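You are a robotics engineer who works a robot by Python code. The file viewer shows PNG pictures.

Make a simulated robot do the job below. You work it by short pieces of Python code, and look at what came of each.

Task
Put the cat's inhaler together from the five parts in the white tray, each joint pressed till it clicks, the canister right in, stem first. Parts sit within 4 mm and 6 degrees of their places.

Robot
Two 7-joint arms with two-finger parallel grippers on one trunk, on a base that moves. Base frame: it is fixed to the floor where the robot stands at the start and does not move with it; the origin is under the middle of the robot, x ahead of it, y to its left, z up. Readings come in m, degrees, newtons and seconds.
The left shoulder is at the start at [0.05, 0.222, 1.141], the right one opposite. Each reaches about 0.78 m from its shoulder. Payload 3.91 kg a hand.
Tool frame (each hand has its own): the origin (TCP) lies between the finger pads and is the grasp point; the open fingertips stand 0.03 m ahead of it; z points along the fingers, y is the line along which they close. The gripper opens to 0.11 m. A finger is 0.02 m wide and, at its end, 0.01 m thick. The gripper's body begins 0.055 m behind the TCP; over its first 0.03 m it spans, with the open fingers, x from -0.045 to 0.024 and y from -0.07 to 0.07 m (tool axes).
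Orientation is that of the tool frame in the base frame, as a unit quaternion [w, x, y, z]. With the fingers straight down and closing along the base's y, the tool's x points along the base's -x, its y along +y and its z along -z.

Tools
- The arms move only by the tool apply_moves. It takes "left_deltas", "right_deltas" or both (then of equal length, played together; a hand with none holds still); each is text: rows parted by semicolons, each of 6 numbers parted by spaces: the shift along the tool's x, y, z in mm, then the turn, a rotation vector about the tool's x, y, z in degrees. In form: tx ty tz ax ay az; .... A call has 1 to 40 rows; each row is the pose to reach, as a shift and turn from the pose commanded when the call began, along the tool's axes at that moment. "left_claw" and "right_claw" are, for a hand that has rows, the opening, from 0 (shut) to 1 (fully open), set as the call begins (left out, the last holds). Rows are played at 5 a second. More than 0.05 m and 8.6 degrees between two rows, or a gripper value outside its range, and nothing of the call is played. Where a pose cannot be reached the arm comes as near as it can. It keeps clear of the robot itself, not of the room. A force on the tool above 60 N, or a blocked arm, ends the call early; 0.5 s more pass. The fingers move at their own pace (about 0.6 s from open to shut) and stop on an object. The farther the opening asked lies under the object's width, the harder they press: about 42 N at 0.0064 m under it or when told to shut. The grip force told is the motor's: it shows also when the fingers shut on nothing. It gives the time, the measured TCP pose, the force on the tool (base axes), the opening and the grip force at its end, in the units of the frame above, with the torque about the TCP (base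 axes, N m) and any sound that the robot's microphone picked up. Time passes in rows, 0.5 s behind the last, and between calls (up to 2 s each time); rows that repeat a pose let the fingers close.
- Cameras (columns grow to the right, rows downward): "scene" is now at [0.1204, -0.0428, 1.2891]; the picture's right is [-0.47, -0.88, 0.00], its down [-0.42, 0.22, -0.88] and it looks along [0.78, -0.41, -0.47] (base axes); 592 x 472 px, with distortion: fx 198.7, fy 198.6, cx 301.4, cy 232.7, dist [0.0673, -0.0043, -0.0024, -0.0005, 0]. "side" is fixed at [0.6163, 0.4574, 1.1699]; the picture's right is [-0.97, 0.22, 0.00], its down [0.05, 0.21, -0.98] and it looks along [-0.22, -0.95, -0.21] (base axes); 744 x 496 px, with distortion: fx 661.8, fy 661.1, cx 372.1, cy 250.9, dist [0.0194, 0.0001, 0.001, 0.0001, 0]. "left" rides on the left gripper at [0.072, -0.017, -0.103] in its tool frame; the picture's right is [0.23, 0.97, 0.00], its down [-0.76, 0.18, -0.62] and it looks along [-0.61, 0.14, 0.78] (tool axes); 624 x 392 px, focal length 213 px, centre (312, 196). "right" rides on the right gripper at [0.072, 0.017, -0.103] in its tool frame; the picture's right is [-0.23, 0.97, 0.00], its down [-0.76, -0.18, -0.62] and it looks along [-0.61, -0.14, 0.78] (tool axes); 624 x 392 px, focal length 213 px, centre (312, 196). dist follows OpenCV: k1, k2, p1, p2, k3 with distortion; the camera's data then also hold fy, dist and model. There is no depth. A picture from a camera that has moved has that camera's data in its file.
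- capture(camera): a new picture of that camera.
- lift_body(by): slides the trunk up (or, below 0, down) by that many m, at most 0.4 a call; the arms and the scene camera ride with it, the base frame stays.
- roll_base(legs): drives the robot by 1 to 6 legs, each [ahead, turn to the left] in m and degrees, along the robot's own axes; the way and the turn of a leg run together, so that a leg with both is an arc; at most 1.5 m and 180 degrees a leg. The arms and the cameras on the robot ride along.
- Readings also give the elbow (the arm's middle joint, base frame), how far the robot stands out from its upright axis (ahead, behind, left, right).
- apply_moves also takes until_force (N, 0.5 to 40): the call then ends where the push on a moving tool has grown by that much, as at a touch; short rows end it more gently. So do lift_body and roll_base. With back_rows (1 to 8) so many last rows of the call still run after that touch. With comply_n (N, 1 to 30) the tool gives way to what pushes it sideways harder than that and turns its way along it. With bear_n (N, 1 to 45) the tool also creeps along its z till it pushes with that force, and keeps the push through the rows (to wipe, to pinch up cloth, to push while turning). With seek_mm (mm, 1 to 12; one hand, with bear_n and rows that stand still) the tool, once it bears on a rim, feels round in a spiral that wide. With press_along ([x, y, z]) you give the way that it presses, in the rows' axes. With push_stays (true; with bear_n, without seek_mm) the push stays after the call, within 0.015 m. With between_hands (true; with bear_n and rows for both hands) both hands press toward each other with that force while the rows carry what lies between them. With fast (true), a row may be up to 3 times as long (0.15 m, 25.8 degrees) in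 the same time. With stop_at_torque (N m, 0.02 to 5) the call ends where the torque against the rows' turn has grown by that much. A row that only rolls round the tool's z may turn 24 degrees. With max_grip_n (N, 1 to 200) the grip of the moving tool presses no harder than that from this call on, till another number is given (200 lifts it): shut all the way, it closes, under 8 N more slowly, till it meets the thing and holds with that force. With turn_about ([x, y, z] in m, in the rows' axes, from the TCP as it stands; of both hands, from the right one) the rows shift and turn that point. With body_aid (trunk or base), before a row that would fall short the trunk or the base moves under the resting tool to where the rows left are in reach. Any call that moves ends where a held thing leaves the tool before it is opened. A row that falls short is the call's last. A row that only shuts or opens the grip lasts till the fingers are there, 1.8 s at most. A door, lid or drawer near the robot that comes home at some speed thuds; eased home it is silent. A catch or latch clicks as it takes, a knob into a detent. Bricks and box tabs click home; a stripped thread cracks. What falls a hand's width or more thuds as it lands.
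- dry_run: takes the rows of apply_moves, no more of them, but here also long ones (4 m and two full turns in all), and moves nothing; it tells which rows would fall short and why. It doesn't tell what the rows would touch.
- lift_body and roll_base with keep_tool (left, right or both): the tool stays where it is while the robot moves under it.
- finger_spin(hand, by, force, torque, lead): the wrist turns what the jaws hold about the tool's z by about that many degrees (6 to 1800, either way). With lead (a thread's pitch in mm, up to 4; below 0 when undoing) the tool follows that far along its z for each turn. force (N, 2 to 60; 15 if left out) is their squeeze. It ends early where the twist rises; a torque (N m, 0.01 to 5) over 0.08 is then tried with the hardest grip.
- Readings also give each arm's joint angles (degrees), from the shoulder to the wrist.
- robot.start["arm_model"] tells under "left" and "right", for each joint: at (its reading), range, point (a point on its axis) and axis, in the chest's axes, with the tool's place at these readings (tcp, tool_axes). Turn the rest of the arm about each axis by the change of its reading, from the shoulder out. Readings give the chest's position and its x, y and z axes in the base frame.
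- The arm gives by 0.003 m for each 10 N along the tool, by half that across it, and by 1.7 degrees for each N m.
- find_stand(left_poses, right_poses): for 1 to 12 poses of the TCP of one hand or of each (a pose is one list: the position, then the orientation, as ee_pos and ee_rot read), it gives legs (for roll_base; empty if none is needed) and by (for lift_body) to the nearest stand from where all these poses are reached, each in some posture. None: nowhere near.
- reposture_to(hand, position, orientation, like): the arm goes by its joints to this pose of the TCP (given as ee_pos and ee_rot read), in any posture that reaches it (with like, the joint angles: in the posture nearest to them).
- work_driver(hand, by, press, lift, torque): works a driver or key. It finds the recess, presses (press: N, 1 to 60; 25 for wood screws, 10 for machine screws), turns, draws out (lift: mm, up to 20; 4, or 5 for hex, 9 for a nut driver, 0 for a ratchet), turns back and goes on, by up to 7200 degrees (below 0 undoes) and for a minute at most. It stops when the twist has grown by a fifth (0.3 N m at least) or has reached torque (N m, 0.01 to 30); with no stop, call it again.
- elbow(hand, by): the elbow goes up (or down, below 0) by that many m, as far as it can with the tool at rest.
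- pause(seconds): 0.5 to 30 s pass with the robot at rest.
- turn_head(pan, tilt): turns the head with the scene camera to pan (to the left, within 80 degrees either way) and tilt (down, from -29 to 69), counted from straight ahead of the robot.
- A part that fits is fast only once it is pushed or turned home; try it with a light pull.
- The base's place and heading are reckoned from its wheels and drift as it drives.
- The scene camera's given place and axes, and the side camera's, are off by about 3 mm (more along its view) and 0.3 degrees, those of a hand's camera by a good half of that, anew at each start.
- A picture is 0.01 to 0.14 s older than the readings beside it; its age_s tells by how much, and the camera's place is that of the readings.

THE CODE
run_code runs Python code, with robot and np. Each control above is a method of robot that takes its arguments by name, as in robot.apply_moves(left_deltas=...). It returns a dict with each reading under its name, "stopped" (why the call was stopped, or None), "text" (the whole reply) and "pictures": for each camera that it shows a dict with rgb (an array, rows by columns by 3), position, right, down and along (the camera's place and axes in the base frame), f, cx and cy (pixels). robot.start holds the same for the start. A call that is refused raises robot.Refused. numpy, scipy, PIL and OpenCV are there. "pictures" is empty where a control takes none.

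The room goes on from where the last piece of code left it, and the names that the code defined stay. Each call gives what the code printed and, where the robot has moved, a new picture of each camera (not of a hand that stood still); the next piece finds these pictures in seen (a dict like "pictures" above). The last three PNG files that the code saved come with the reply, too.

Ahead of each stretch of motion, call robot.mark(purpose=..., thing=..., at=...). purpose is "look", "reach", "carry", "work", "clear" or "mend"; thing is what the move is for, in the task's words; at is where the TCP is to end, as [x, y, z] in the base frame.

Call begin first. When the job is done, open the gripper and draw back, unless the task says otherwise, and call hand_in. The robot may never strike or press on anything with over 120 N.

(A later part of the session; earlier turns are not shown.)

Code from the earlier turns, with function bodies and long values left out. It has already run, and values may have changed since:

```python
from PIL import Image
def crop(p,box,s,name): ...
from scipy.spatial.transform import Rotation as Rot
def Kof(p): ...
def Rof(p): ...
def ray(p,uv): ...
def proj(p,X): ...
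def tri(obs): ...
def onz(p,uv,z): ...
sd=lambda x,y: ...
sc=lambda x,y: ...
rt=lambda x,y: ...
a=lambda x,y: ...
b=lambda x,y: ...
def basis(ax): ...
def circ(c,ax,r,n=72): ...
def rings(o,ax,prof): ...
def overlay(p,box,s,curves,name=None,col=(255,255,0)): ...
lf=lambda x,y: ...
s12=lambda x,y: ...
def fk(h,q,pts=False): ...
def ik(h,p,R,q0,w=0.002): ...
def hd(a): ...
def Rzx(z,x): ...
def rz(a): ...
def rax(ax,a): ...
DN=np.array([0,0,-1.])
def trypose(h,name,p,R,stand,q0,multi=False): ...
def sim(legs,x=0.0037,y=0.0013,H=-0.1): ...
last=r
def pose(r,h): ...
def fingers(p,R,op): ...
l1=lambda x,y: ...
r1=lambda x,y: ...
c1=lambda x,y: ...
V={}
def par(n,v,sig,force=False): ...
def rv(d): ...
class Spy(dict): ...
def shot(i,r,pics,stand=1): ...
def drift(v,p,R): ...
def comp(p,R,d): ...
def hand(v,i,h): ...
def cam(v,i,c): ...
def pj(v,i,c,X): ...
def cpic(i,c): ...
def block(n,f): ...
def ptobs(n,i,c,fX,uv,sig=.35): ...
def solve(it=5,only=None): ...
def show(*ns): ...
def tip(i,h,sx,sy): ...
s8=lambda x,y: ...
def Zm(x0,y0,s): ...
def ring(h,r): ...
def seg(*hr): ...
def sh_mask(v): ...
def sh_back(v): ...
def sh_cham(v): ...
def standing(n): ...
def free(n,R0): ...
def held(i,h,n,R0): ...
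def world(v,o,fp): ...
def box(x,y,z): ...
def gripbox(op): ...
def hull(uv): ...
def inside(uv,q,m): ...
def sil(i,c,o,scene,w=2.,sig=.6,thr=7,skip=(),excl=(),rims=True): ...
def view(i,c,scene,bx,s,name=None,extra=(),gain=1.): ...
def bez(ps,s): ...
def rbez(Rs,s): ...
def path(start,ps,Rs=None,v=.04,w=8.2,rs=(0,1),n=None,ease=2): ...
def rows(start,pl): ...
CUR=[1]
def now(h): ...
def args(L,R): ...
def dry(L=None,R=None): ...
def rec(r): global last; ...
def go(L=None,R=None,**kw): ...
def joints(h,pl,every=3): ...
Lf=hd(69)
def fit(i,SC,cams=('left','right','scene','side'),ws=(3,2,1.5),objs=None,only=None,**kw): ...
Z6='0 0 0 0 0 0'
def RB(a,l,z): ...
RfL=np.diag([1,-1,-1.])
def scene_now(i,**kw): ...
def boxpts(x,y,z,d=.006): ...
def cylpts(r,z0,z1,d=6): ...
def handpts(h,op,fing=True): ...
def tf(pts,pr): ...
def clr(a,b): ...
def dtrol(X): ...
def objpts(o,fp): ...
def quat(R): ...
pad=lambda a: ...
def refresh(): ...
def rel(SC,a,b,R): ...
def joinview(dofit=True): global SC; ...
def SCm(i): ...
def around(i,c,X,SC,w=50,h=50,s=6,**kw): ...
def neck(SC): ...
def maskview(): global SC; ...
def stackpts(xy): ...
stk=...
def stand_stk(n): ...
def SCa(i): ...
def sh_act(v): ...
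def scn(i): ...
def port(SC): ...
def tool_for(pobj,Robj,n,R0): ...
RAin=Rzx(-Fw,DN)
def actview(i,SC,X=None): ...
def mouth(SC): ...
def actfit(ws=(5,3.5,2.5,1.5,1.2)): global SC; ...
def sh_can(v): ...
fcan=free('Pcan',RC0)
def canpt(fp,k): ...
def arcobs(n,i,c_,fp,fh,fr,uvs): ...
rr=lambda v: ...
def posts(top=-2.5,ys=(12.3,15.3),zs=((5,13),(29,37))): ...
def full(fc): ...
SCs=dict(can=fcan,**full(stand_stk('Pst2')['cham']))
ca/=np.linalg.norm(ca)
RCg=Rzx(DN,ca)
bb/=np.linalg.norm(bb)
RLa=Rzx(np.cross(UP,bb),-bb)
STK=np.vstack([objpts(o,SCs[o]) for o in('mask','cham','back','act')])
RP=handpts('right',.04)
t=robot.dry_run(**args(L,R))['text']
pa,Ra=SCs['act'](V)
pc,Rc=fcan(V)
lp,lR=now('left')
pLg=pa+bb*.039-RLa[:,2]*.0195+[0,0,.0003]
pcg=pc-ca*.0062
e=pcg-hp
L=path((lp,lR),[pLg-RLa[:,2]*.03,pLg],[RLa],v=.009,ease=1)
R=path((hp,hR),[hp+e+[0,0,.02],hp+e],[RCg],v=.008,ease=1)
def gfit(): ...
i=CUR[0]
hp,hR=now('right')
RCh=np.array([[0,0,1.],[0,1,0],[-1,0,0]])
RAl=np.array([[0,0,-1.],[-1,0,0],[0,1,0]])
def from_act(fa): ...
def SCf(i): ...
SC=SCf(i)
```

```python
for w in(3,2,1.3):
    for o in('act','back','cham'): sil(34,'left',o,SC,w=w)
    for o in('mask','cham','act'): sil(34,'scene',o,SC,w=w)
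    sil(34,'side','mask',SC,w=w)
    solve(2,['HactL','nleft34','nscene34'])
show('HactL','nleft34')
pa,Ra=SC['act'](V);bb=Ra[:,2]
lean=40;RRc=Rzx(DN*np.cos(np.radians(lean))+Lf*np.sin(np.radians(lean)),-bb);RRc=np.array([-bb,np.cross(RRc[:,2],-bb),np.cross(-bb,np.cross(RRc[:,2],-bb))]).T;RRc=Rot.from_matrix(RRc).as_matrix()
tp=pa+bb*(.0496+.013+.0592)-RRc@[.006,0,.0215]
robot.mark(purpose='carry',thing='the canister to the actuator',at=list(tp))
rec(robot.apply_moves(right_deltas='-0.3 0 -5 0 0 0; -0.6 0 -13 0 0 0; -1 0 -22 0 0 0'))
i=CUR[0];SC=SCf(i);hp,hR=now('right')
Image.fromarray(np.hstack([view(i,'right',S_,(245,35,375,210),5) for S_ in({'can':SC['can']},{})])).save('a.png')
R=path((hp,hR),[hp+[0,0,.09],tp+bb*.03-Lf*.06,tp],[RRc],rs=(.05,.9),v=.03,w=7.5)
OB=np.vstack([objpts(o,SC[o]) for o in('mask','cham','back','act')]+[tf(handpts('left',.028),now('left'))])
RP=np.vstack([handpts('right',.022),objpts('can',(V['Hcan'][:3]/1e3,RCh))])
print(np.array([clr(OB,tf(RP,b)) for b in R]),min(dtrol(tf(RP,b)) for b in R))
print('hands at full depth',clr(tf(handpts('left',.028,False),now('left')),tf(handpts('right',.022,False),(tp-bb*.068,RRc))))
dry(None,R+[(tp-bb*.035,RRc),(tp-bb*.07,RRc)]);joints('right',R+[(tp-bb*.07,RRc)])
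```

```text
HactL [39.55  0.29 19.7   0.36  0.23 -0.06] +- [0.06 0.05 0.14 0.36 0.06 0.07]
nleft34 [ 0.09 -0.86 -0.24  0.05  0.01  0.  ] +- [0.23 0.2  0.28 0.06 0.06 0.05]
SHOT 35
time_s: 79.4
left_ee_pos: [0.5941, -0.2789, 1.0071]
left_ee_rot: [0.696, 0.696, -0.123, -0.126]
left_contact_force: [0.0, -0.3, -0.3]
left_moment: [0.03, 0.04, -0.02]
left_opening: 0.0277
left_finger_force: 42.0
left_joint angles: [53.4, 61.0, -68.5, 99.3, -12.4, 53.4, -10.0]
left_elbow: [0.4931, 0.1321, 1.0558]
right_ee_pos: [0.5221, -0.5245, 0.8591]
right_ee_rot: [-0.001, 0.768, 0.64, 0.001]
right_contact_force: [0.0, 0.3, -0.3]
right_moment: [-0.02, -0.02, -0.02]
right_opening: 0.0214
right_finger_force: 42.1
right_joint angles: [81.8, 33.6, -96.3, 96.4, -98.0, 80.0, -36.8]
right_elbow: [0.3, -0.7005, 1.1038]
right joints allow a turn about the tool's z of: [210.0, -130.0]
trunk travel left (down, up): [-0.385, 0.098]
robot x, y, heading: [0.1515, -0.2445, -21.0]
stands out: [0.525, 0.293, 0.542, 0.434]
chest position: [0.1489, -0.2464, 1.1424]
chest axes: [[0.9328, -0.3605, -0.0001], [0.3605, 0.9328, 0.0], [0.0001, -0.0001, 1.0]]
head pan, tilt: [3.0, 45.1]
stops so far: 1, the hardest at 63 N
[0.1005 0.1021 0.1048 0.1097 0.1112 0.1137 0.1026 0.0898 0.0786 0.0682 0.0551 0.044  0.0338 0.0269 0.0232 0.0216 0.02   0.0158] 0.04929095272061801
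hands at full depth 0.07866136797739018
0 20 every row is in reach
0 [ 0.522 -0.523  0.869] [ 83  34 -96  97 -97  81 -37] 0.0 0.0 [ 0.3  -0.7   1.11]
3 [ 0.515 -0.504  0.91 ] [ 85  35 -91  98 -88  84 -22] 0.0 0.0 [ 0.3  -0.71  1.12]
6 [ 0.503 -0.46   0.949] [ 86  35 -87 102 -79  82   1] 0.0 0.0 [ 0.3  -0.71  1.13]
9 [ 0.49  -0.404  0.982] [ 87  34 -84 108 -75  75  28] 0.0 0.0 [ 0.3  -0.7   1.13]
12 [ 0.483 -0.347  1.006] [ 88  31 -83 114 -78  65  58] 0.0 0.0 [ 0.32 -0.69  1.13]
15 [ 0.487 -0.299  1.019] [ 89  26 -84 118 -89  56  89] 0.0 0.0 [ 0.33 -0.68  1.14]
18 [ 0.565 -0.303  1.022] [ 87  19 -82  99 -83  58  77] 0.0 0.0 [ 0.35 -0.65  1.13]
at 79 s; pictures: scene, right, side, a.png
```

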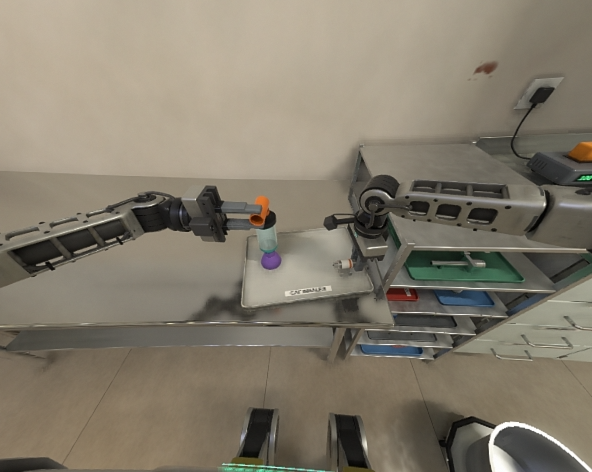

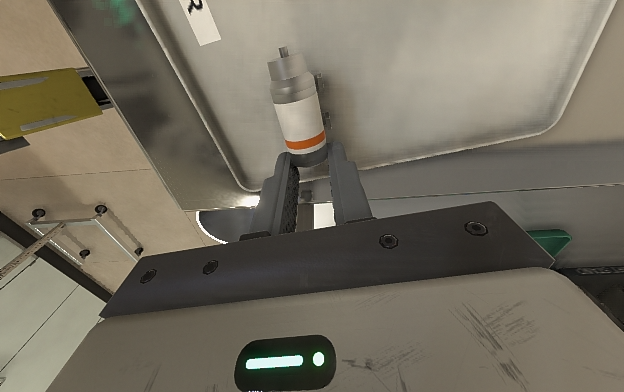

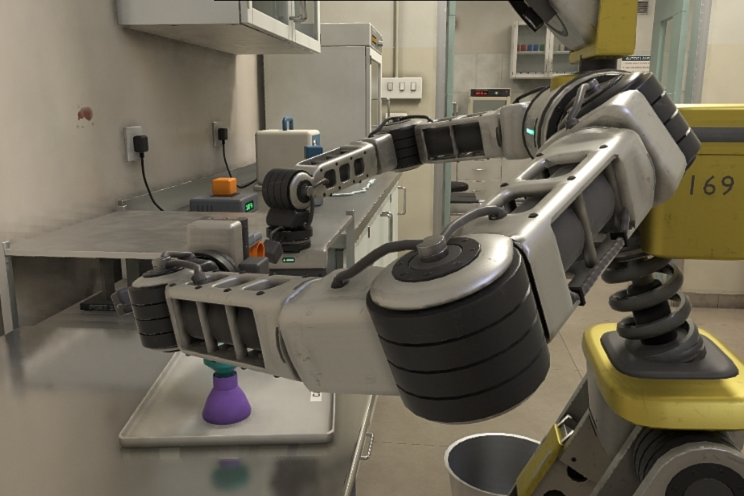

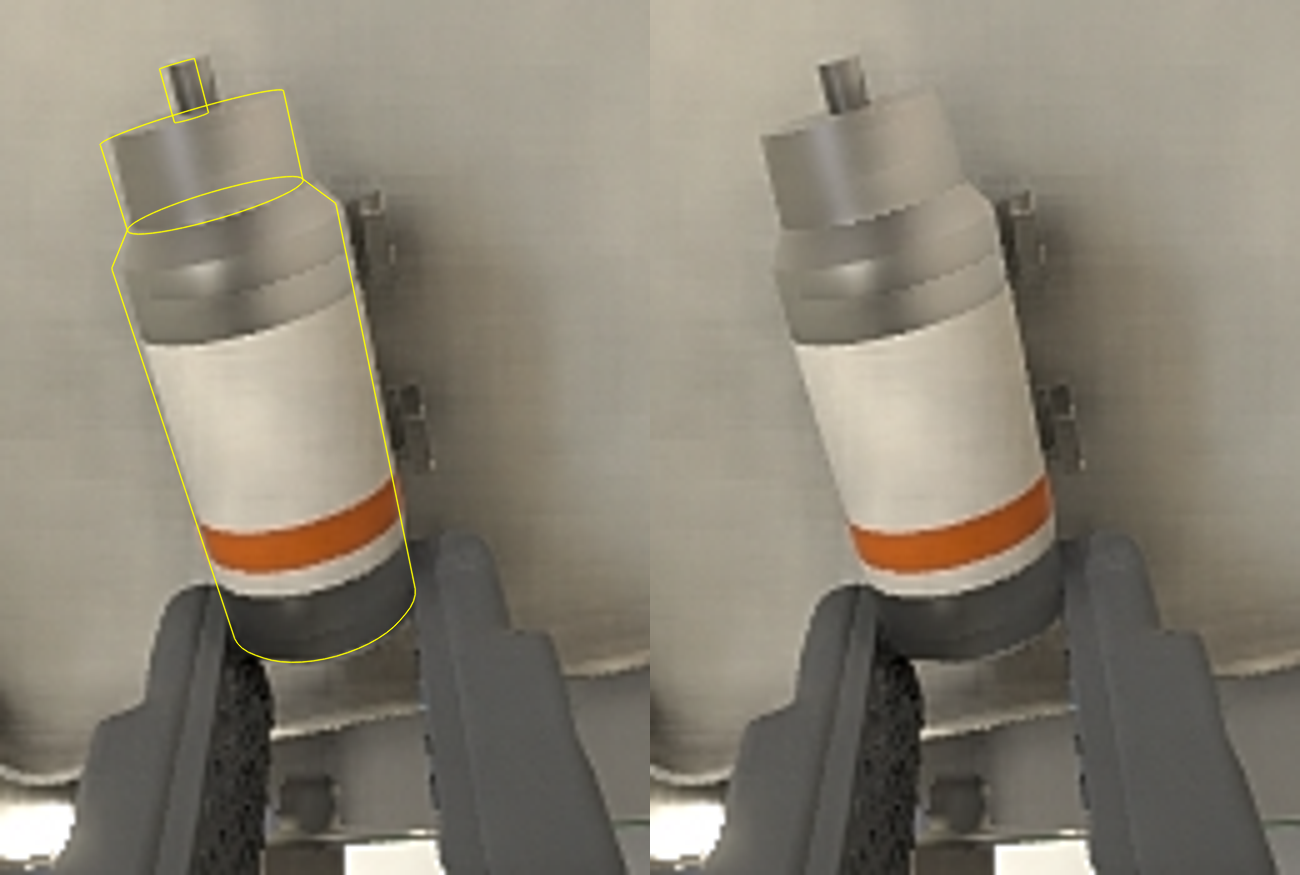

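```python
go(None,R);refresh();i=CUR[0];SC=SCf(i)
def canview(i,SC):
    pa,Ra=SC['act'](V);X=pa+Ra[:,2]*.055;S2={k:SC[k] for k in('act','can')}
    Image.fromarray(np.hstack([view(i,'right',S_,(215,0,375,200),5,gain=1.2) for S_ in(S2,{})])).save('a.png')
    Image.fromarray(np.hstack([view(i,'left',S2,(250,120,380,250),6,gain=1.3),around(i,'side',X,S2,65,65,6,gain=1.3)])).save('b.png')
canview(i,SC)
```

```text
SHOT 36
time_s: 83.6
left_ee_pos: [0.5941, -0.2788, 1.0068]
left_ee_rot: [0.696, 0.696, -0.123, -0.126]
left_contact_force: [0.4, 0.9, -0.4]
left_moment: [0.05, 0.06, -0.04]
left_opening: 0.0277
left_finger_force: 42.1
left_joint angles: [53.4, 61.0, -68.5, 99.2, -12.4, 53.4, -10.1]
left_elbow: [0.4931, 0.1321, 1.0558]
right_ee_pos: [0.4995, -0.2793, 1.0222]
right_ee_rot: [-0.338, 0.924, -0.168, 0.059]
right_contact_force: [0.1, -0.5, 0.0]
right_moment: [0.0, -0.01, 0.01]
right_opening: 0.0214
right_finger_force: 41.6
right_joint angles: [88.9, 21.6, -83.8, 114.3, -89.9, 55.6, 92.5]
right_elbow: [0.3486, -0.6605, 1.1372]
right joints allow a turn about the tool's z of: [80.0, -260.0]
trunk travel left (down, up): [-0.385, 0.098]
robot x, y, heading: [0.1515, -0.2445, -21.0]
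stands out: [0.525, 0.293, 0.542, 0.369]
chest position: [0.149, -0.2463, 1.1425]
chest axes: [[0.9328, -0.3605, -0.0001], [0.3605, 0.9328, -0.0001], [0.0001, 0.0001, 1.0]]
head pan, tilt: [3.0, 45.1]
stops so far: 1, the hardest at 63 N
at 84 s; pictures: scene, right, side, a.png, b.png
```

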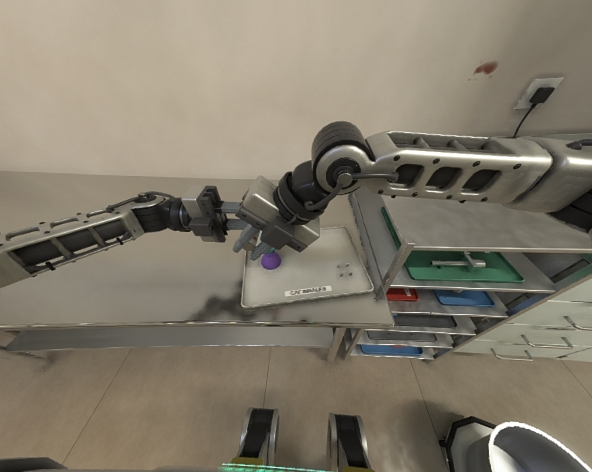

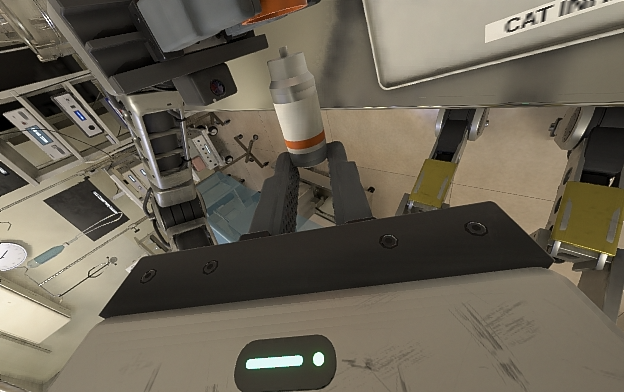

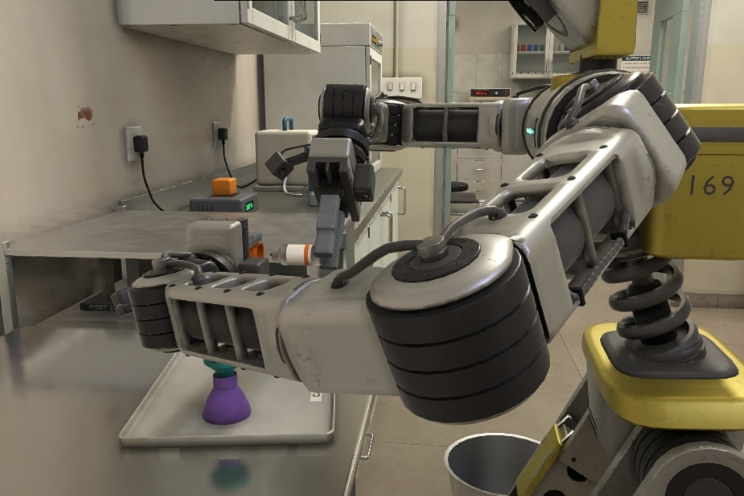

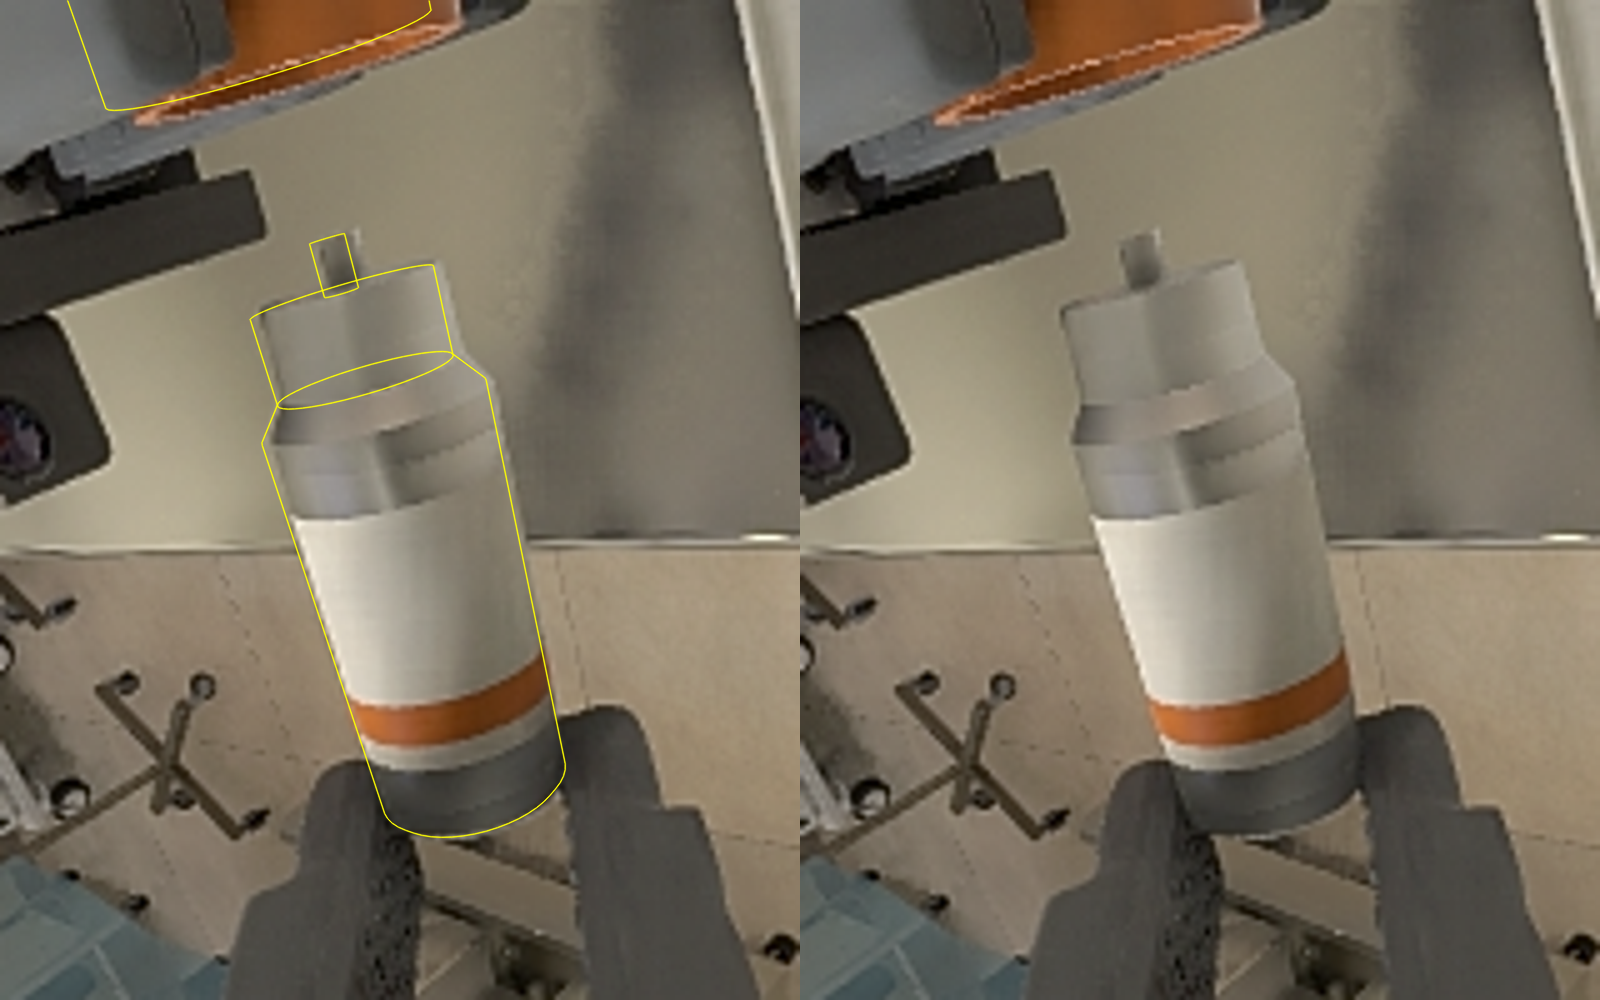

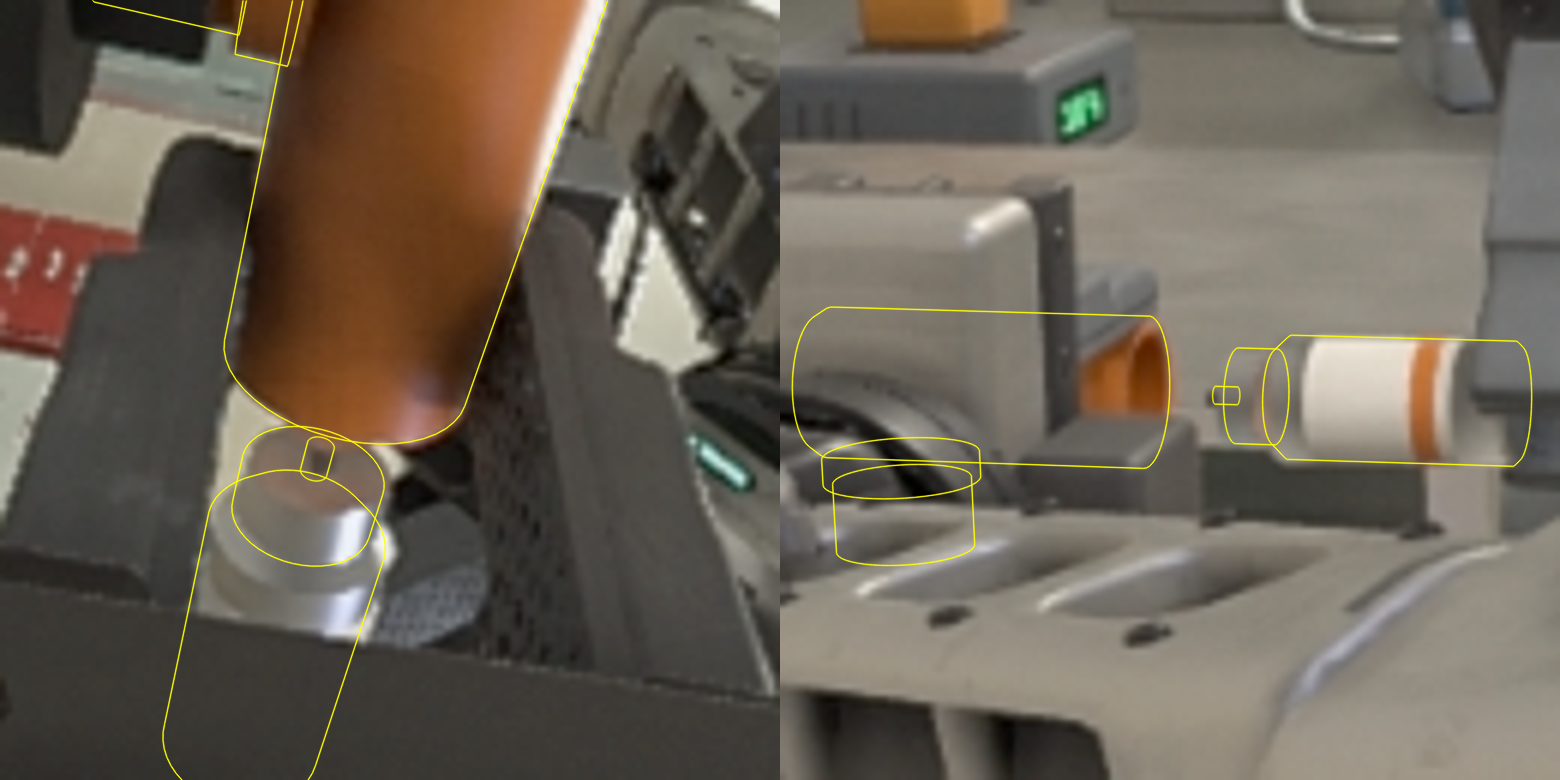

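```python
par('nleft36',V['nleft34'].copy(),[.5]*3+[.08]*3,True);par('nright36',np.zeros(6),[.7]*3+[.1]*3,True)
def bm(fp):
    def f(v):
        p,R=fp(v);return p+R[:,2]*v['Sact'][2]/1e3
    return f
ptobs('bm',36,'right',bm(SC['act']),Zm(215,0,5)(297.5,74),.3)
for w in(3,2,1.3):
    for c_ in('right','left','side'):
        sil(36,c_,'can',SC,w=w)
    for c_ in('right','left'): sil(36,c_,'act',SC,w=w)
    sil(36,'left','back',SC,w=w)
    solve(3,['HactL','Hcan','nleft36','nright36'])
show('HactL','Hcan','nleft36','nright36')
def crel(SC):
    pa,Ra=SC['act'](V);pc,Rc=SC['can'](V);m=bm(SC['act'])(V);hR=now('right')[1]
    print('mouth from can base (R tool axes)',hR.T@(m-pc)*1e3,'barrel axis',hR.T@-Ra[:,2],'can axis',hR.T@Rc[:,2])
    print('in barrel frame: base',Ra.T@(pc-m)*1e3,'shoulder',Ra.T@(pc+Rc[:,2]*.0445-m)*1e3)
crel(SC);canview(36,SC)
```

```text
HactL [39.52  0.31 19.65  0.4   0.25 -0.05] +- [0.04 0.03 0.1  0.24 0.03 0.05]
Hcan [ 5.85  0.25 20.99 -0.54 -1.01  0.  ] +- [0.08 0.11 0.32 0.17 0.5  0.1 ]
nleft36 [-0.22 -1.29  0.21  0.05 -0.    0.  ] +- [0.34 0.24 0.42 0.08 0.08 0.08]
nright36 [ 1.06 -1.02  0.68  0.01 -0.01 -0.04] +- [0.33 0.4  0.33 0.1  0.1  0.1 ]
mouth from can base (R tool axes) [71.1911  0.7842  1.0106] barrel axis [ 1.      0.0009 -0.004 ] can axis [0.9998 0.0094 0.0176]
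in barrel frame: base [-1.4547  0.2891 71.1872] shoulder [-0.4768 -0.0457 26.6992]
at 84 s; pictures: a.png, b.png
```

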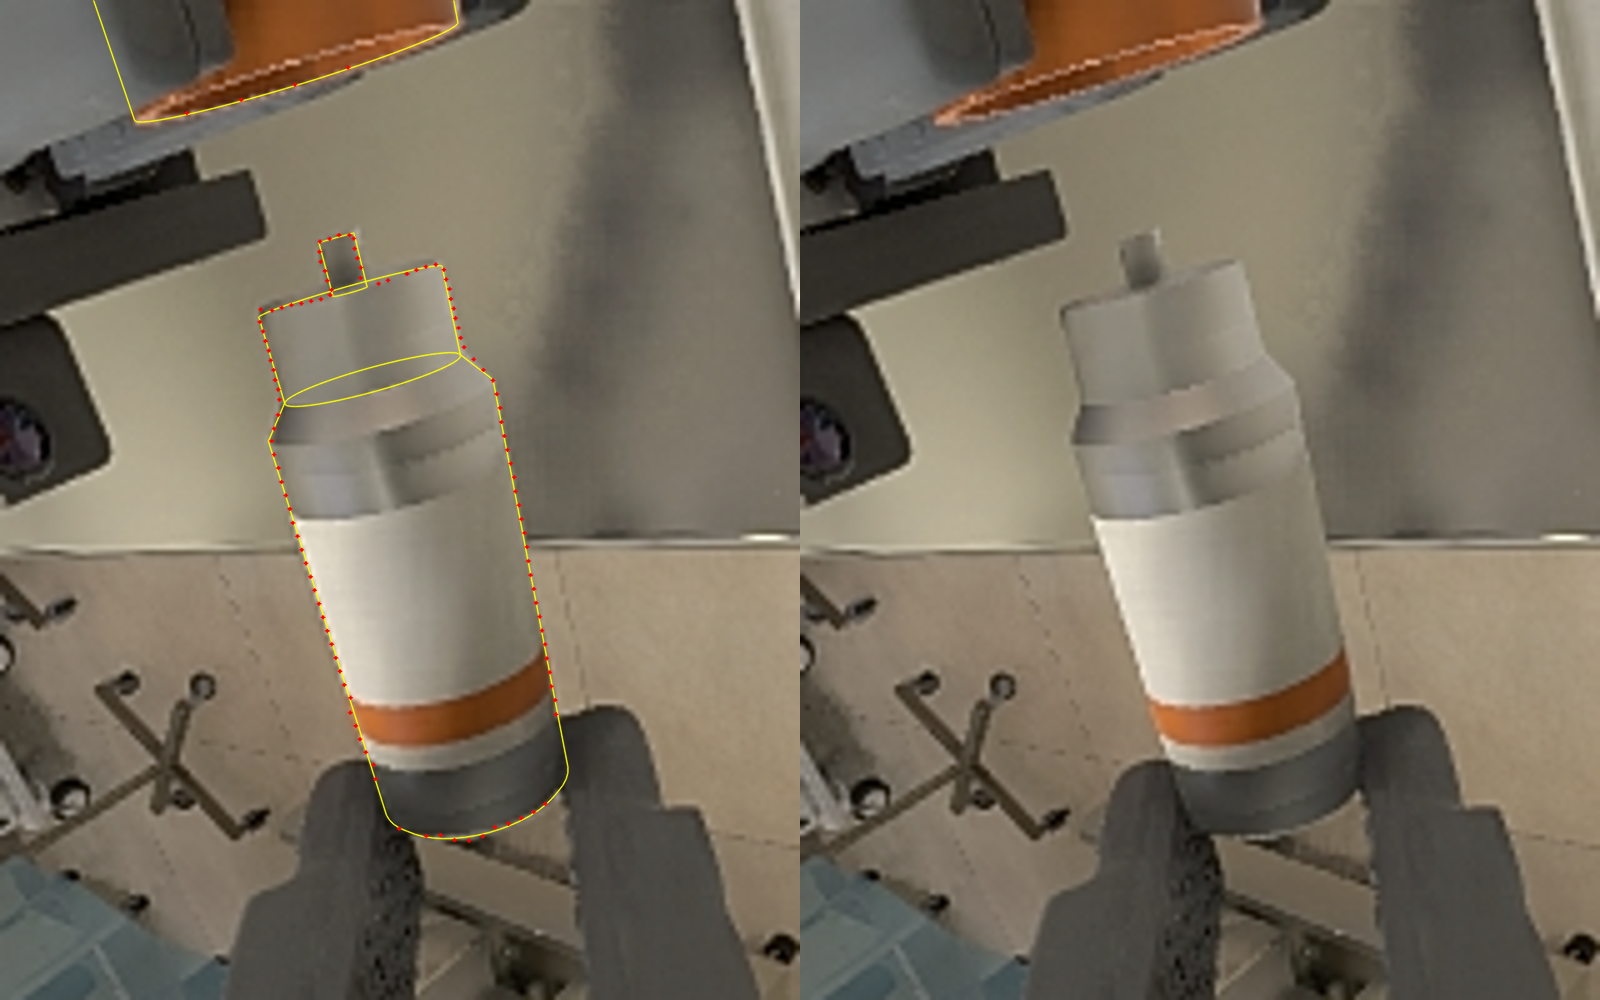

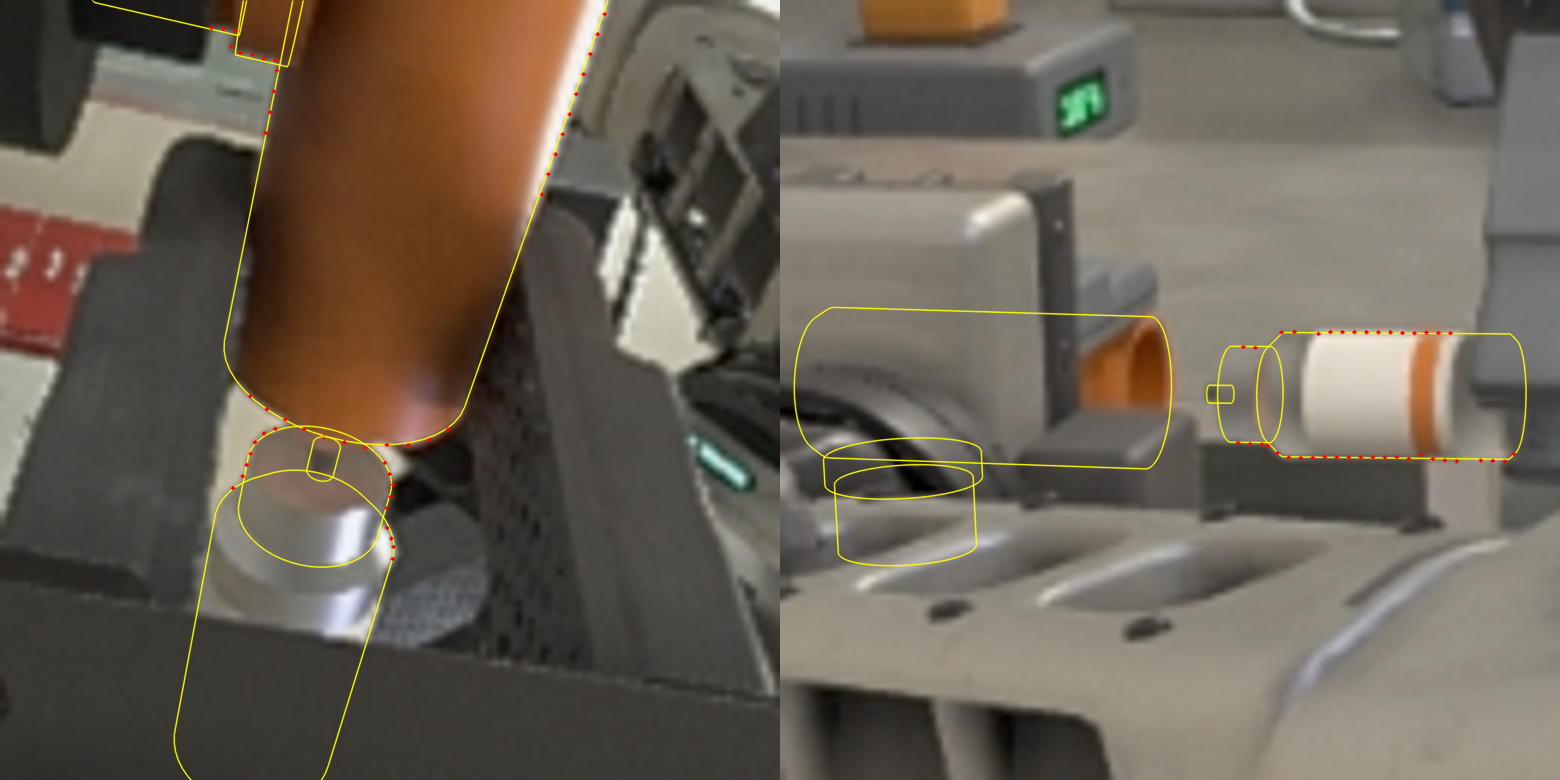

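```python
robot.mark(purpose='work',thing='the canister into the actuator',at=list(now('right')[0]-bb*.06))
rec(robot.apply_moves(right_deltas='4 .4 .4 0 .45 -.2; 9 .8 .8 0 .9 -.4; 14 .8 .8 0 .9 -.4; 18.5 .8 .8 0 .9 -.4; 22 .8 .8 0 .9 -.4',until_force=3))
def canfit(ws=(3,2,1.3)):
    global SC
    refresh();i=CUR[0];prev=max(k for k in range(36,i) if 'Hc%d'%k in V or k==36)
    par('nleft%d'%i,V['nleft36'].copy(),[.5]*3+[.08]*3,True);par('nright%d'%i,V['nright36'].copy(),[.7]*3+[.1]*3,True)
    n='Hc%d'%i;par(n,V.get('Hc%d'%prev,V['Hcan']).copy(),[1,.3,.3,1,.7,.1],True)
    SC=SCf(i);SC['can']=held(i,'right',n,RCh)
    for w in ws:
        for c_ in('right','left','side'): sil(i,c_,'can',SC,w=w,excl=[(0,255,272,496)] if c_=='side' else ())
        for c_ in('right','left'):
            for o in('act','back'): sil(i,c_,o,SC,w=w)
        solve(3,[n,'nleft%d'%i,'nright%d'%i])
    show(n,'nleft%d'%i,'nright%d'%i);crel(SC);canview(i,SC);print('F tool',now('right')[1].T@last['right_contact_force'])
canfit()
```

```text
SHOT 37
time_s: 85.0
left_ee_pos: [0.5942, -0.2788, 1.0068]
left_ee_rot: [0.696, 0.696, -0.123, -0.126]
left_contact_force: [0.5, 0.3, 0.5]
left_moment: [0.05, 0.0, -0.01]
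left_opening: 0.0277
left_finger_force: 42.2
left_joint angles: [53.4, 61.0, -68.5, 99.2, -12.4, 53.4, -10.1]
left_elbow: [0.4931, 0.1321, 1.0558]
right_ee_pos: [0.5225, -0.2874, 1.0213]
right_ee_rot: [-0.337, 0.924, -0.165, 0.066]
right_contact_force: [0.3, -0.4, 0.0]
right_moment: [0.01, -0.03, -0.03]
right_opening: 0.0214
right_finger_force: 41.6
right_joint angles: [88.2, 21.4, -83.5, 110.1, -88.6, 55.9, 87.5]
right_elbow: [0.3483, -0.6567, 1.134]
right joints allow a turn about the tool's z of: [80.0, -260.0]
trunk travel left (down, up): [-0.385, 0.098]
robot x, y, heading: [0.1515, -0.2445, -21.0]
stands out: [0.525, 0.293, 0.542, 0.367]
chest position: [0.149, -0.2464, 1.1425]
chest axes: [[0.9328, -0.3605, -0.0001], [0.3605, 0.9328, 0.0], [0.0001, 0.0, 1.0]]
head pan, tilt: [3.0, 45.1]
stops so far: 1, the hardest at 63 N
Hc37 [ 6.11  0.19 20.96 -0.77 -0.74  0.  ] +- [0.18 0.12 0.24 0.24 0.52 0.1 ]
nleft37 [ 0.1  -1.1   0.14  0.05 -0.    0.  ] +- [0.38 0.25 0.41 0.08 0.08 0.08]
nright37 [ 0.32 -0.69  0.93  0.01 -0.01 -0.04] +- [0.39 0.39 0.32 0.1  0.1  0.1 ]
mouth from can base (R tool axes) [48.2146  0.6291 -0.1414] barrel axis [0.9999 0.0103 0.0049] can axis [0.9998 0.0135 0.013 ]
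in barrel frame: base [ 0.2023 -0.3467 48.2173] shoulder [ 0.5696 -0.4679  3.719 ]
F tool [ 0.4205  0.2095 -0.1711]
at 85 s; pictures: scene, right, side, a.png, b.png
```

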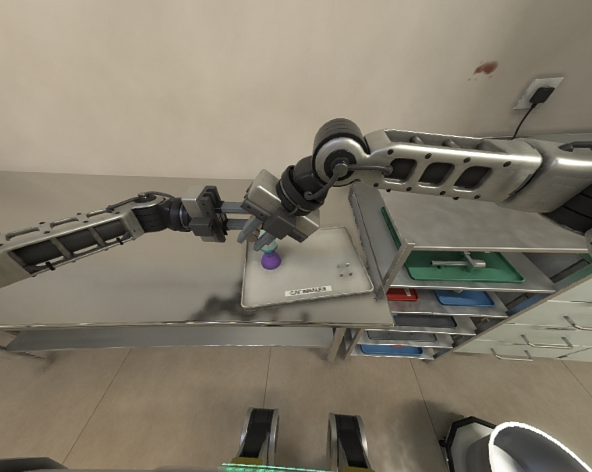

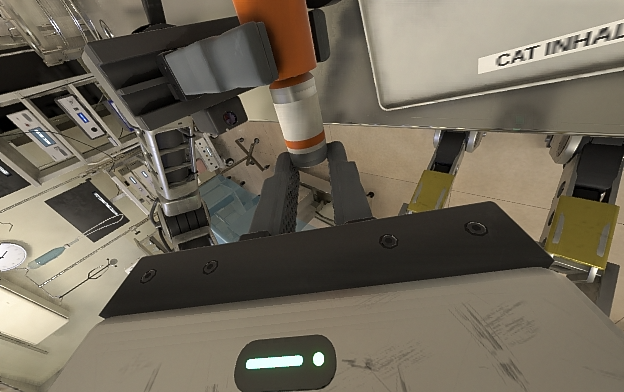

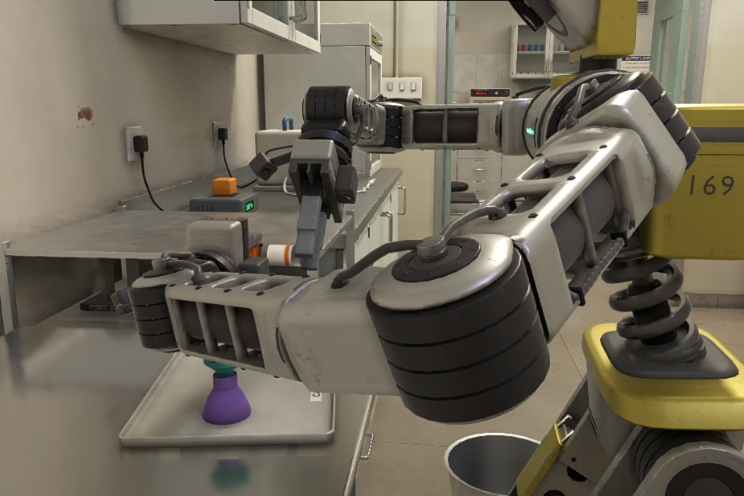

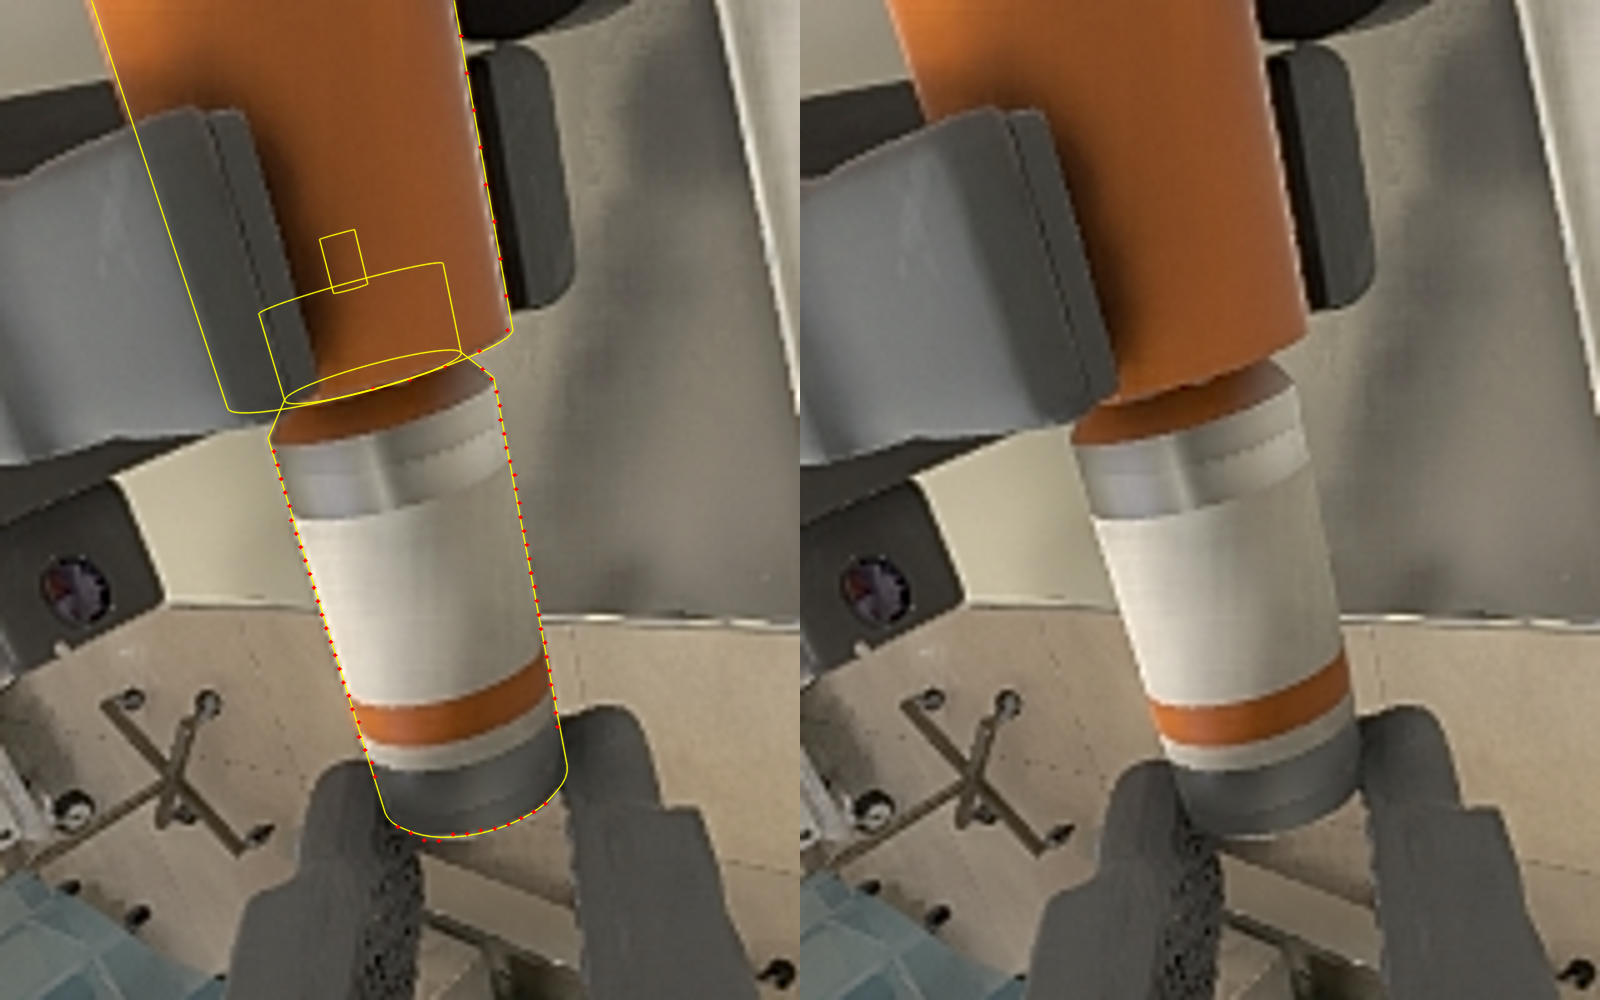

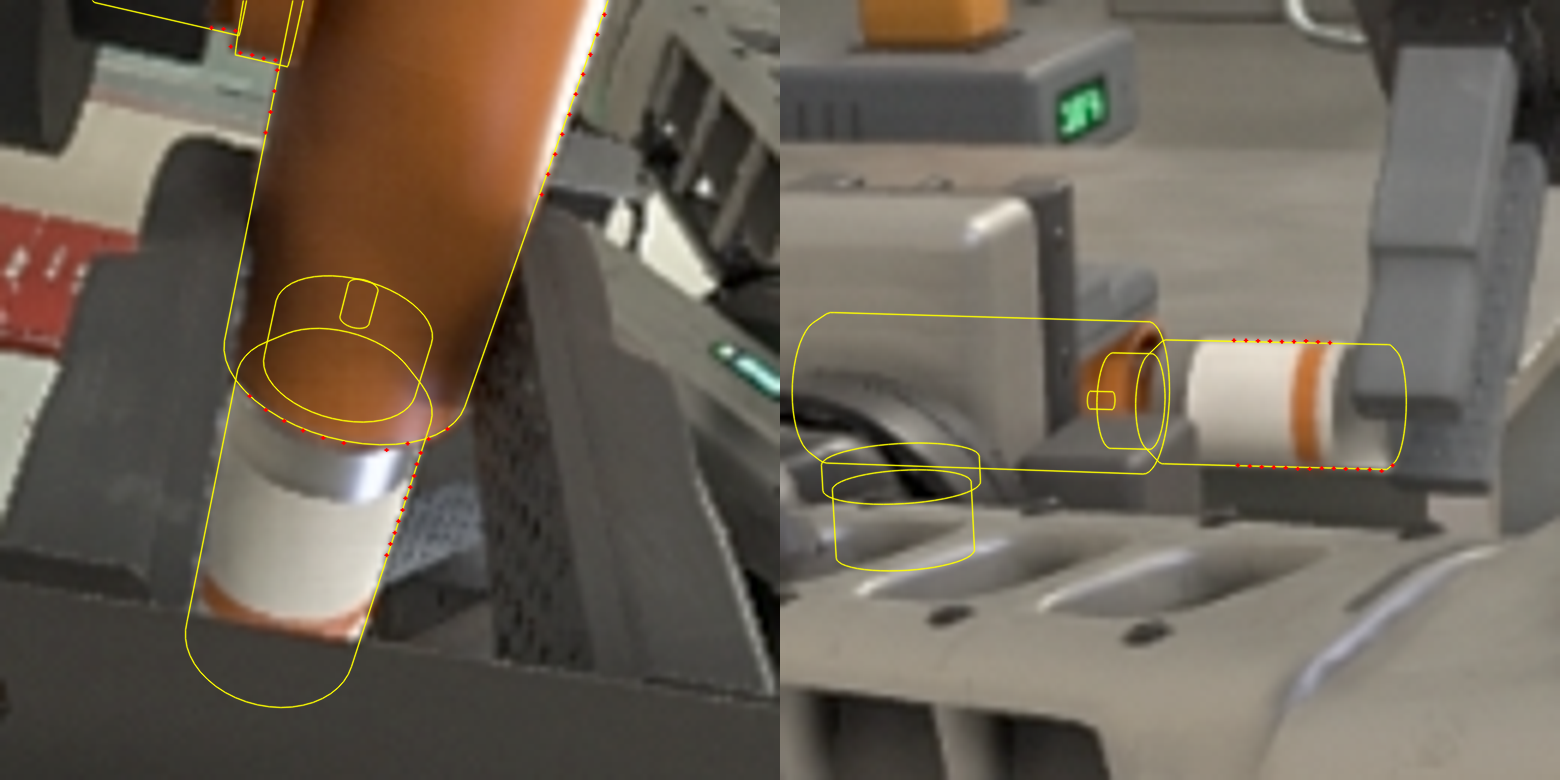

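```python
rws=['%g %.2f %.2f 0 0 0'%(x,.0103*x,-.5+.0049*x) for x in(2,4.5,8,12.5,17,21.5,26,29.5,32.5,35,37.5,40,42.5)]
rec(robot.apply_moves(right_deltas='; '.join(rws),until_force=5))
canfit()
```

```text
SHOT 38
time_s: 88.0
left_ee_pos: [0.5953, -0.2782, 1.0041]
left_ee_rot: [0.696, 0.697, -0.122, -0.124]
left_contact_force: [0.8, -1.1, -0.5]
left_moment: [0.03, -0.02, 0.0]
left_opening: 0.0277
left_finger_force: 42.0
left_joint angles: [53.4, 60.9, -68.5, 99.1, -12.4, 53.1, -10.0]
left_elbow: [0.4907, 0.1271, 1.0532]
right_ee_pos: [0.5521, -0.2976, 1.0217]
right_ee_rot: [-0.335, 0.925, -0.167, 0.067]
right_contact_force: [-0.7, 0.5, -0.4]
right_moment: [-0.01, 0.05, 0.04]
right_opening: 0.0214
right_finger_force: 42.1
right_joint angles: [87.6, 20.1, -82.6, 102.9, -85.5, 57.3, 80.6]
right_elbow: [0.3512, -0.6534, 1.1329]
right joints allow a turn about the tool's z of: [90.0, -250.0]
trunk travel left (down, up): [-0.385, 0.098]
robot x, y, heading: [0.1515, -0.2445, -21.0]
stands out: [0.526, 0.293, 0.541, 0.361]
chest position: [0.149, -0.2464, 1.1425]
chest axes: [[0.9328, -0.3605, -0.0001], [0.3605, 0.9328, 0.0], [0.0001, 0.0, 1.0]]
head pan, tilt: [3.0, 45.1]
stops so far: 1, the hardest at 63 N
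stopped in row 12 (right hand): the force on the tool changed by as much as was asked; the commanded pose now lies on the row's line, as far along as the tool got
Hc38 [ 5.89  0.03 21.11 -0.66 -1.03  0.  ] +- [0.19 0.19 0.24 0.87 0.66 0.1 ]
nleft38 [-0.15 -0.37  0.34  0.06  0.02  0.04] +- [0.41 0.41 0.41 0.08 0.08 0.08]
nright38 [ 0.88 -0.07  2.22 -0.01 -0.05  0.04] +- [0.43 0.41 0.45 0.1  0.1  0.09]
mouth from can base (R tool axes) [16.1067  0.9695 -0.9439] barrel axis [0.9999 0.0045 0.0118] can axis [0.9998 0.0115 0.018 ]
in barrel frame: base [ 0.2976 -1.4141 16.0987] shoulder [  0.7078  -1.3536 -28.3993]
F tool [-0.8364  0.0801  0.4405]
at 88 s; pictures: scene, right, side, a.png, b.png
```

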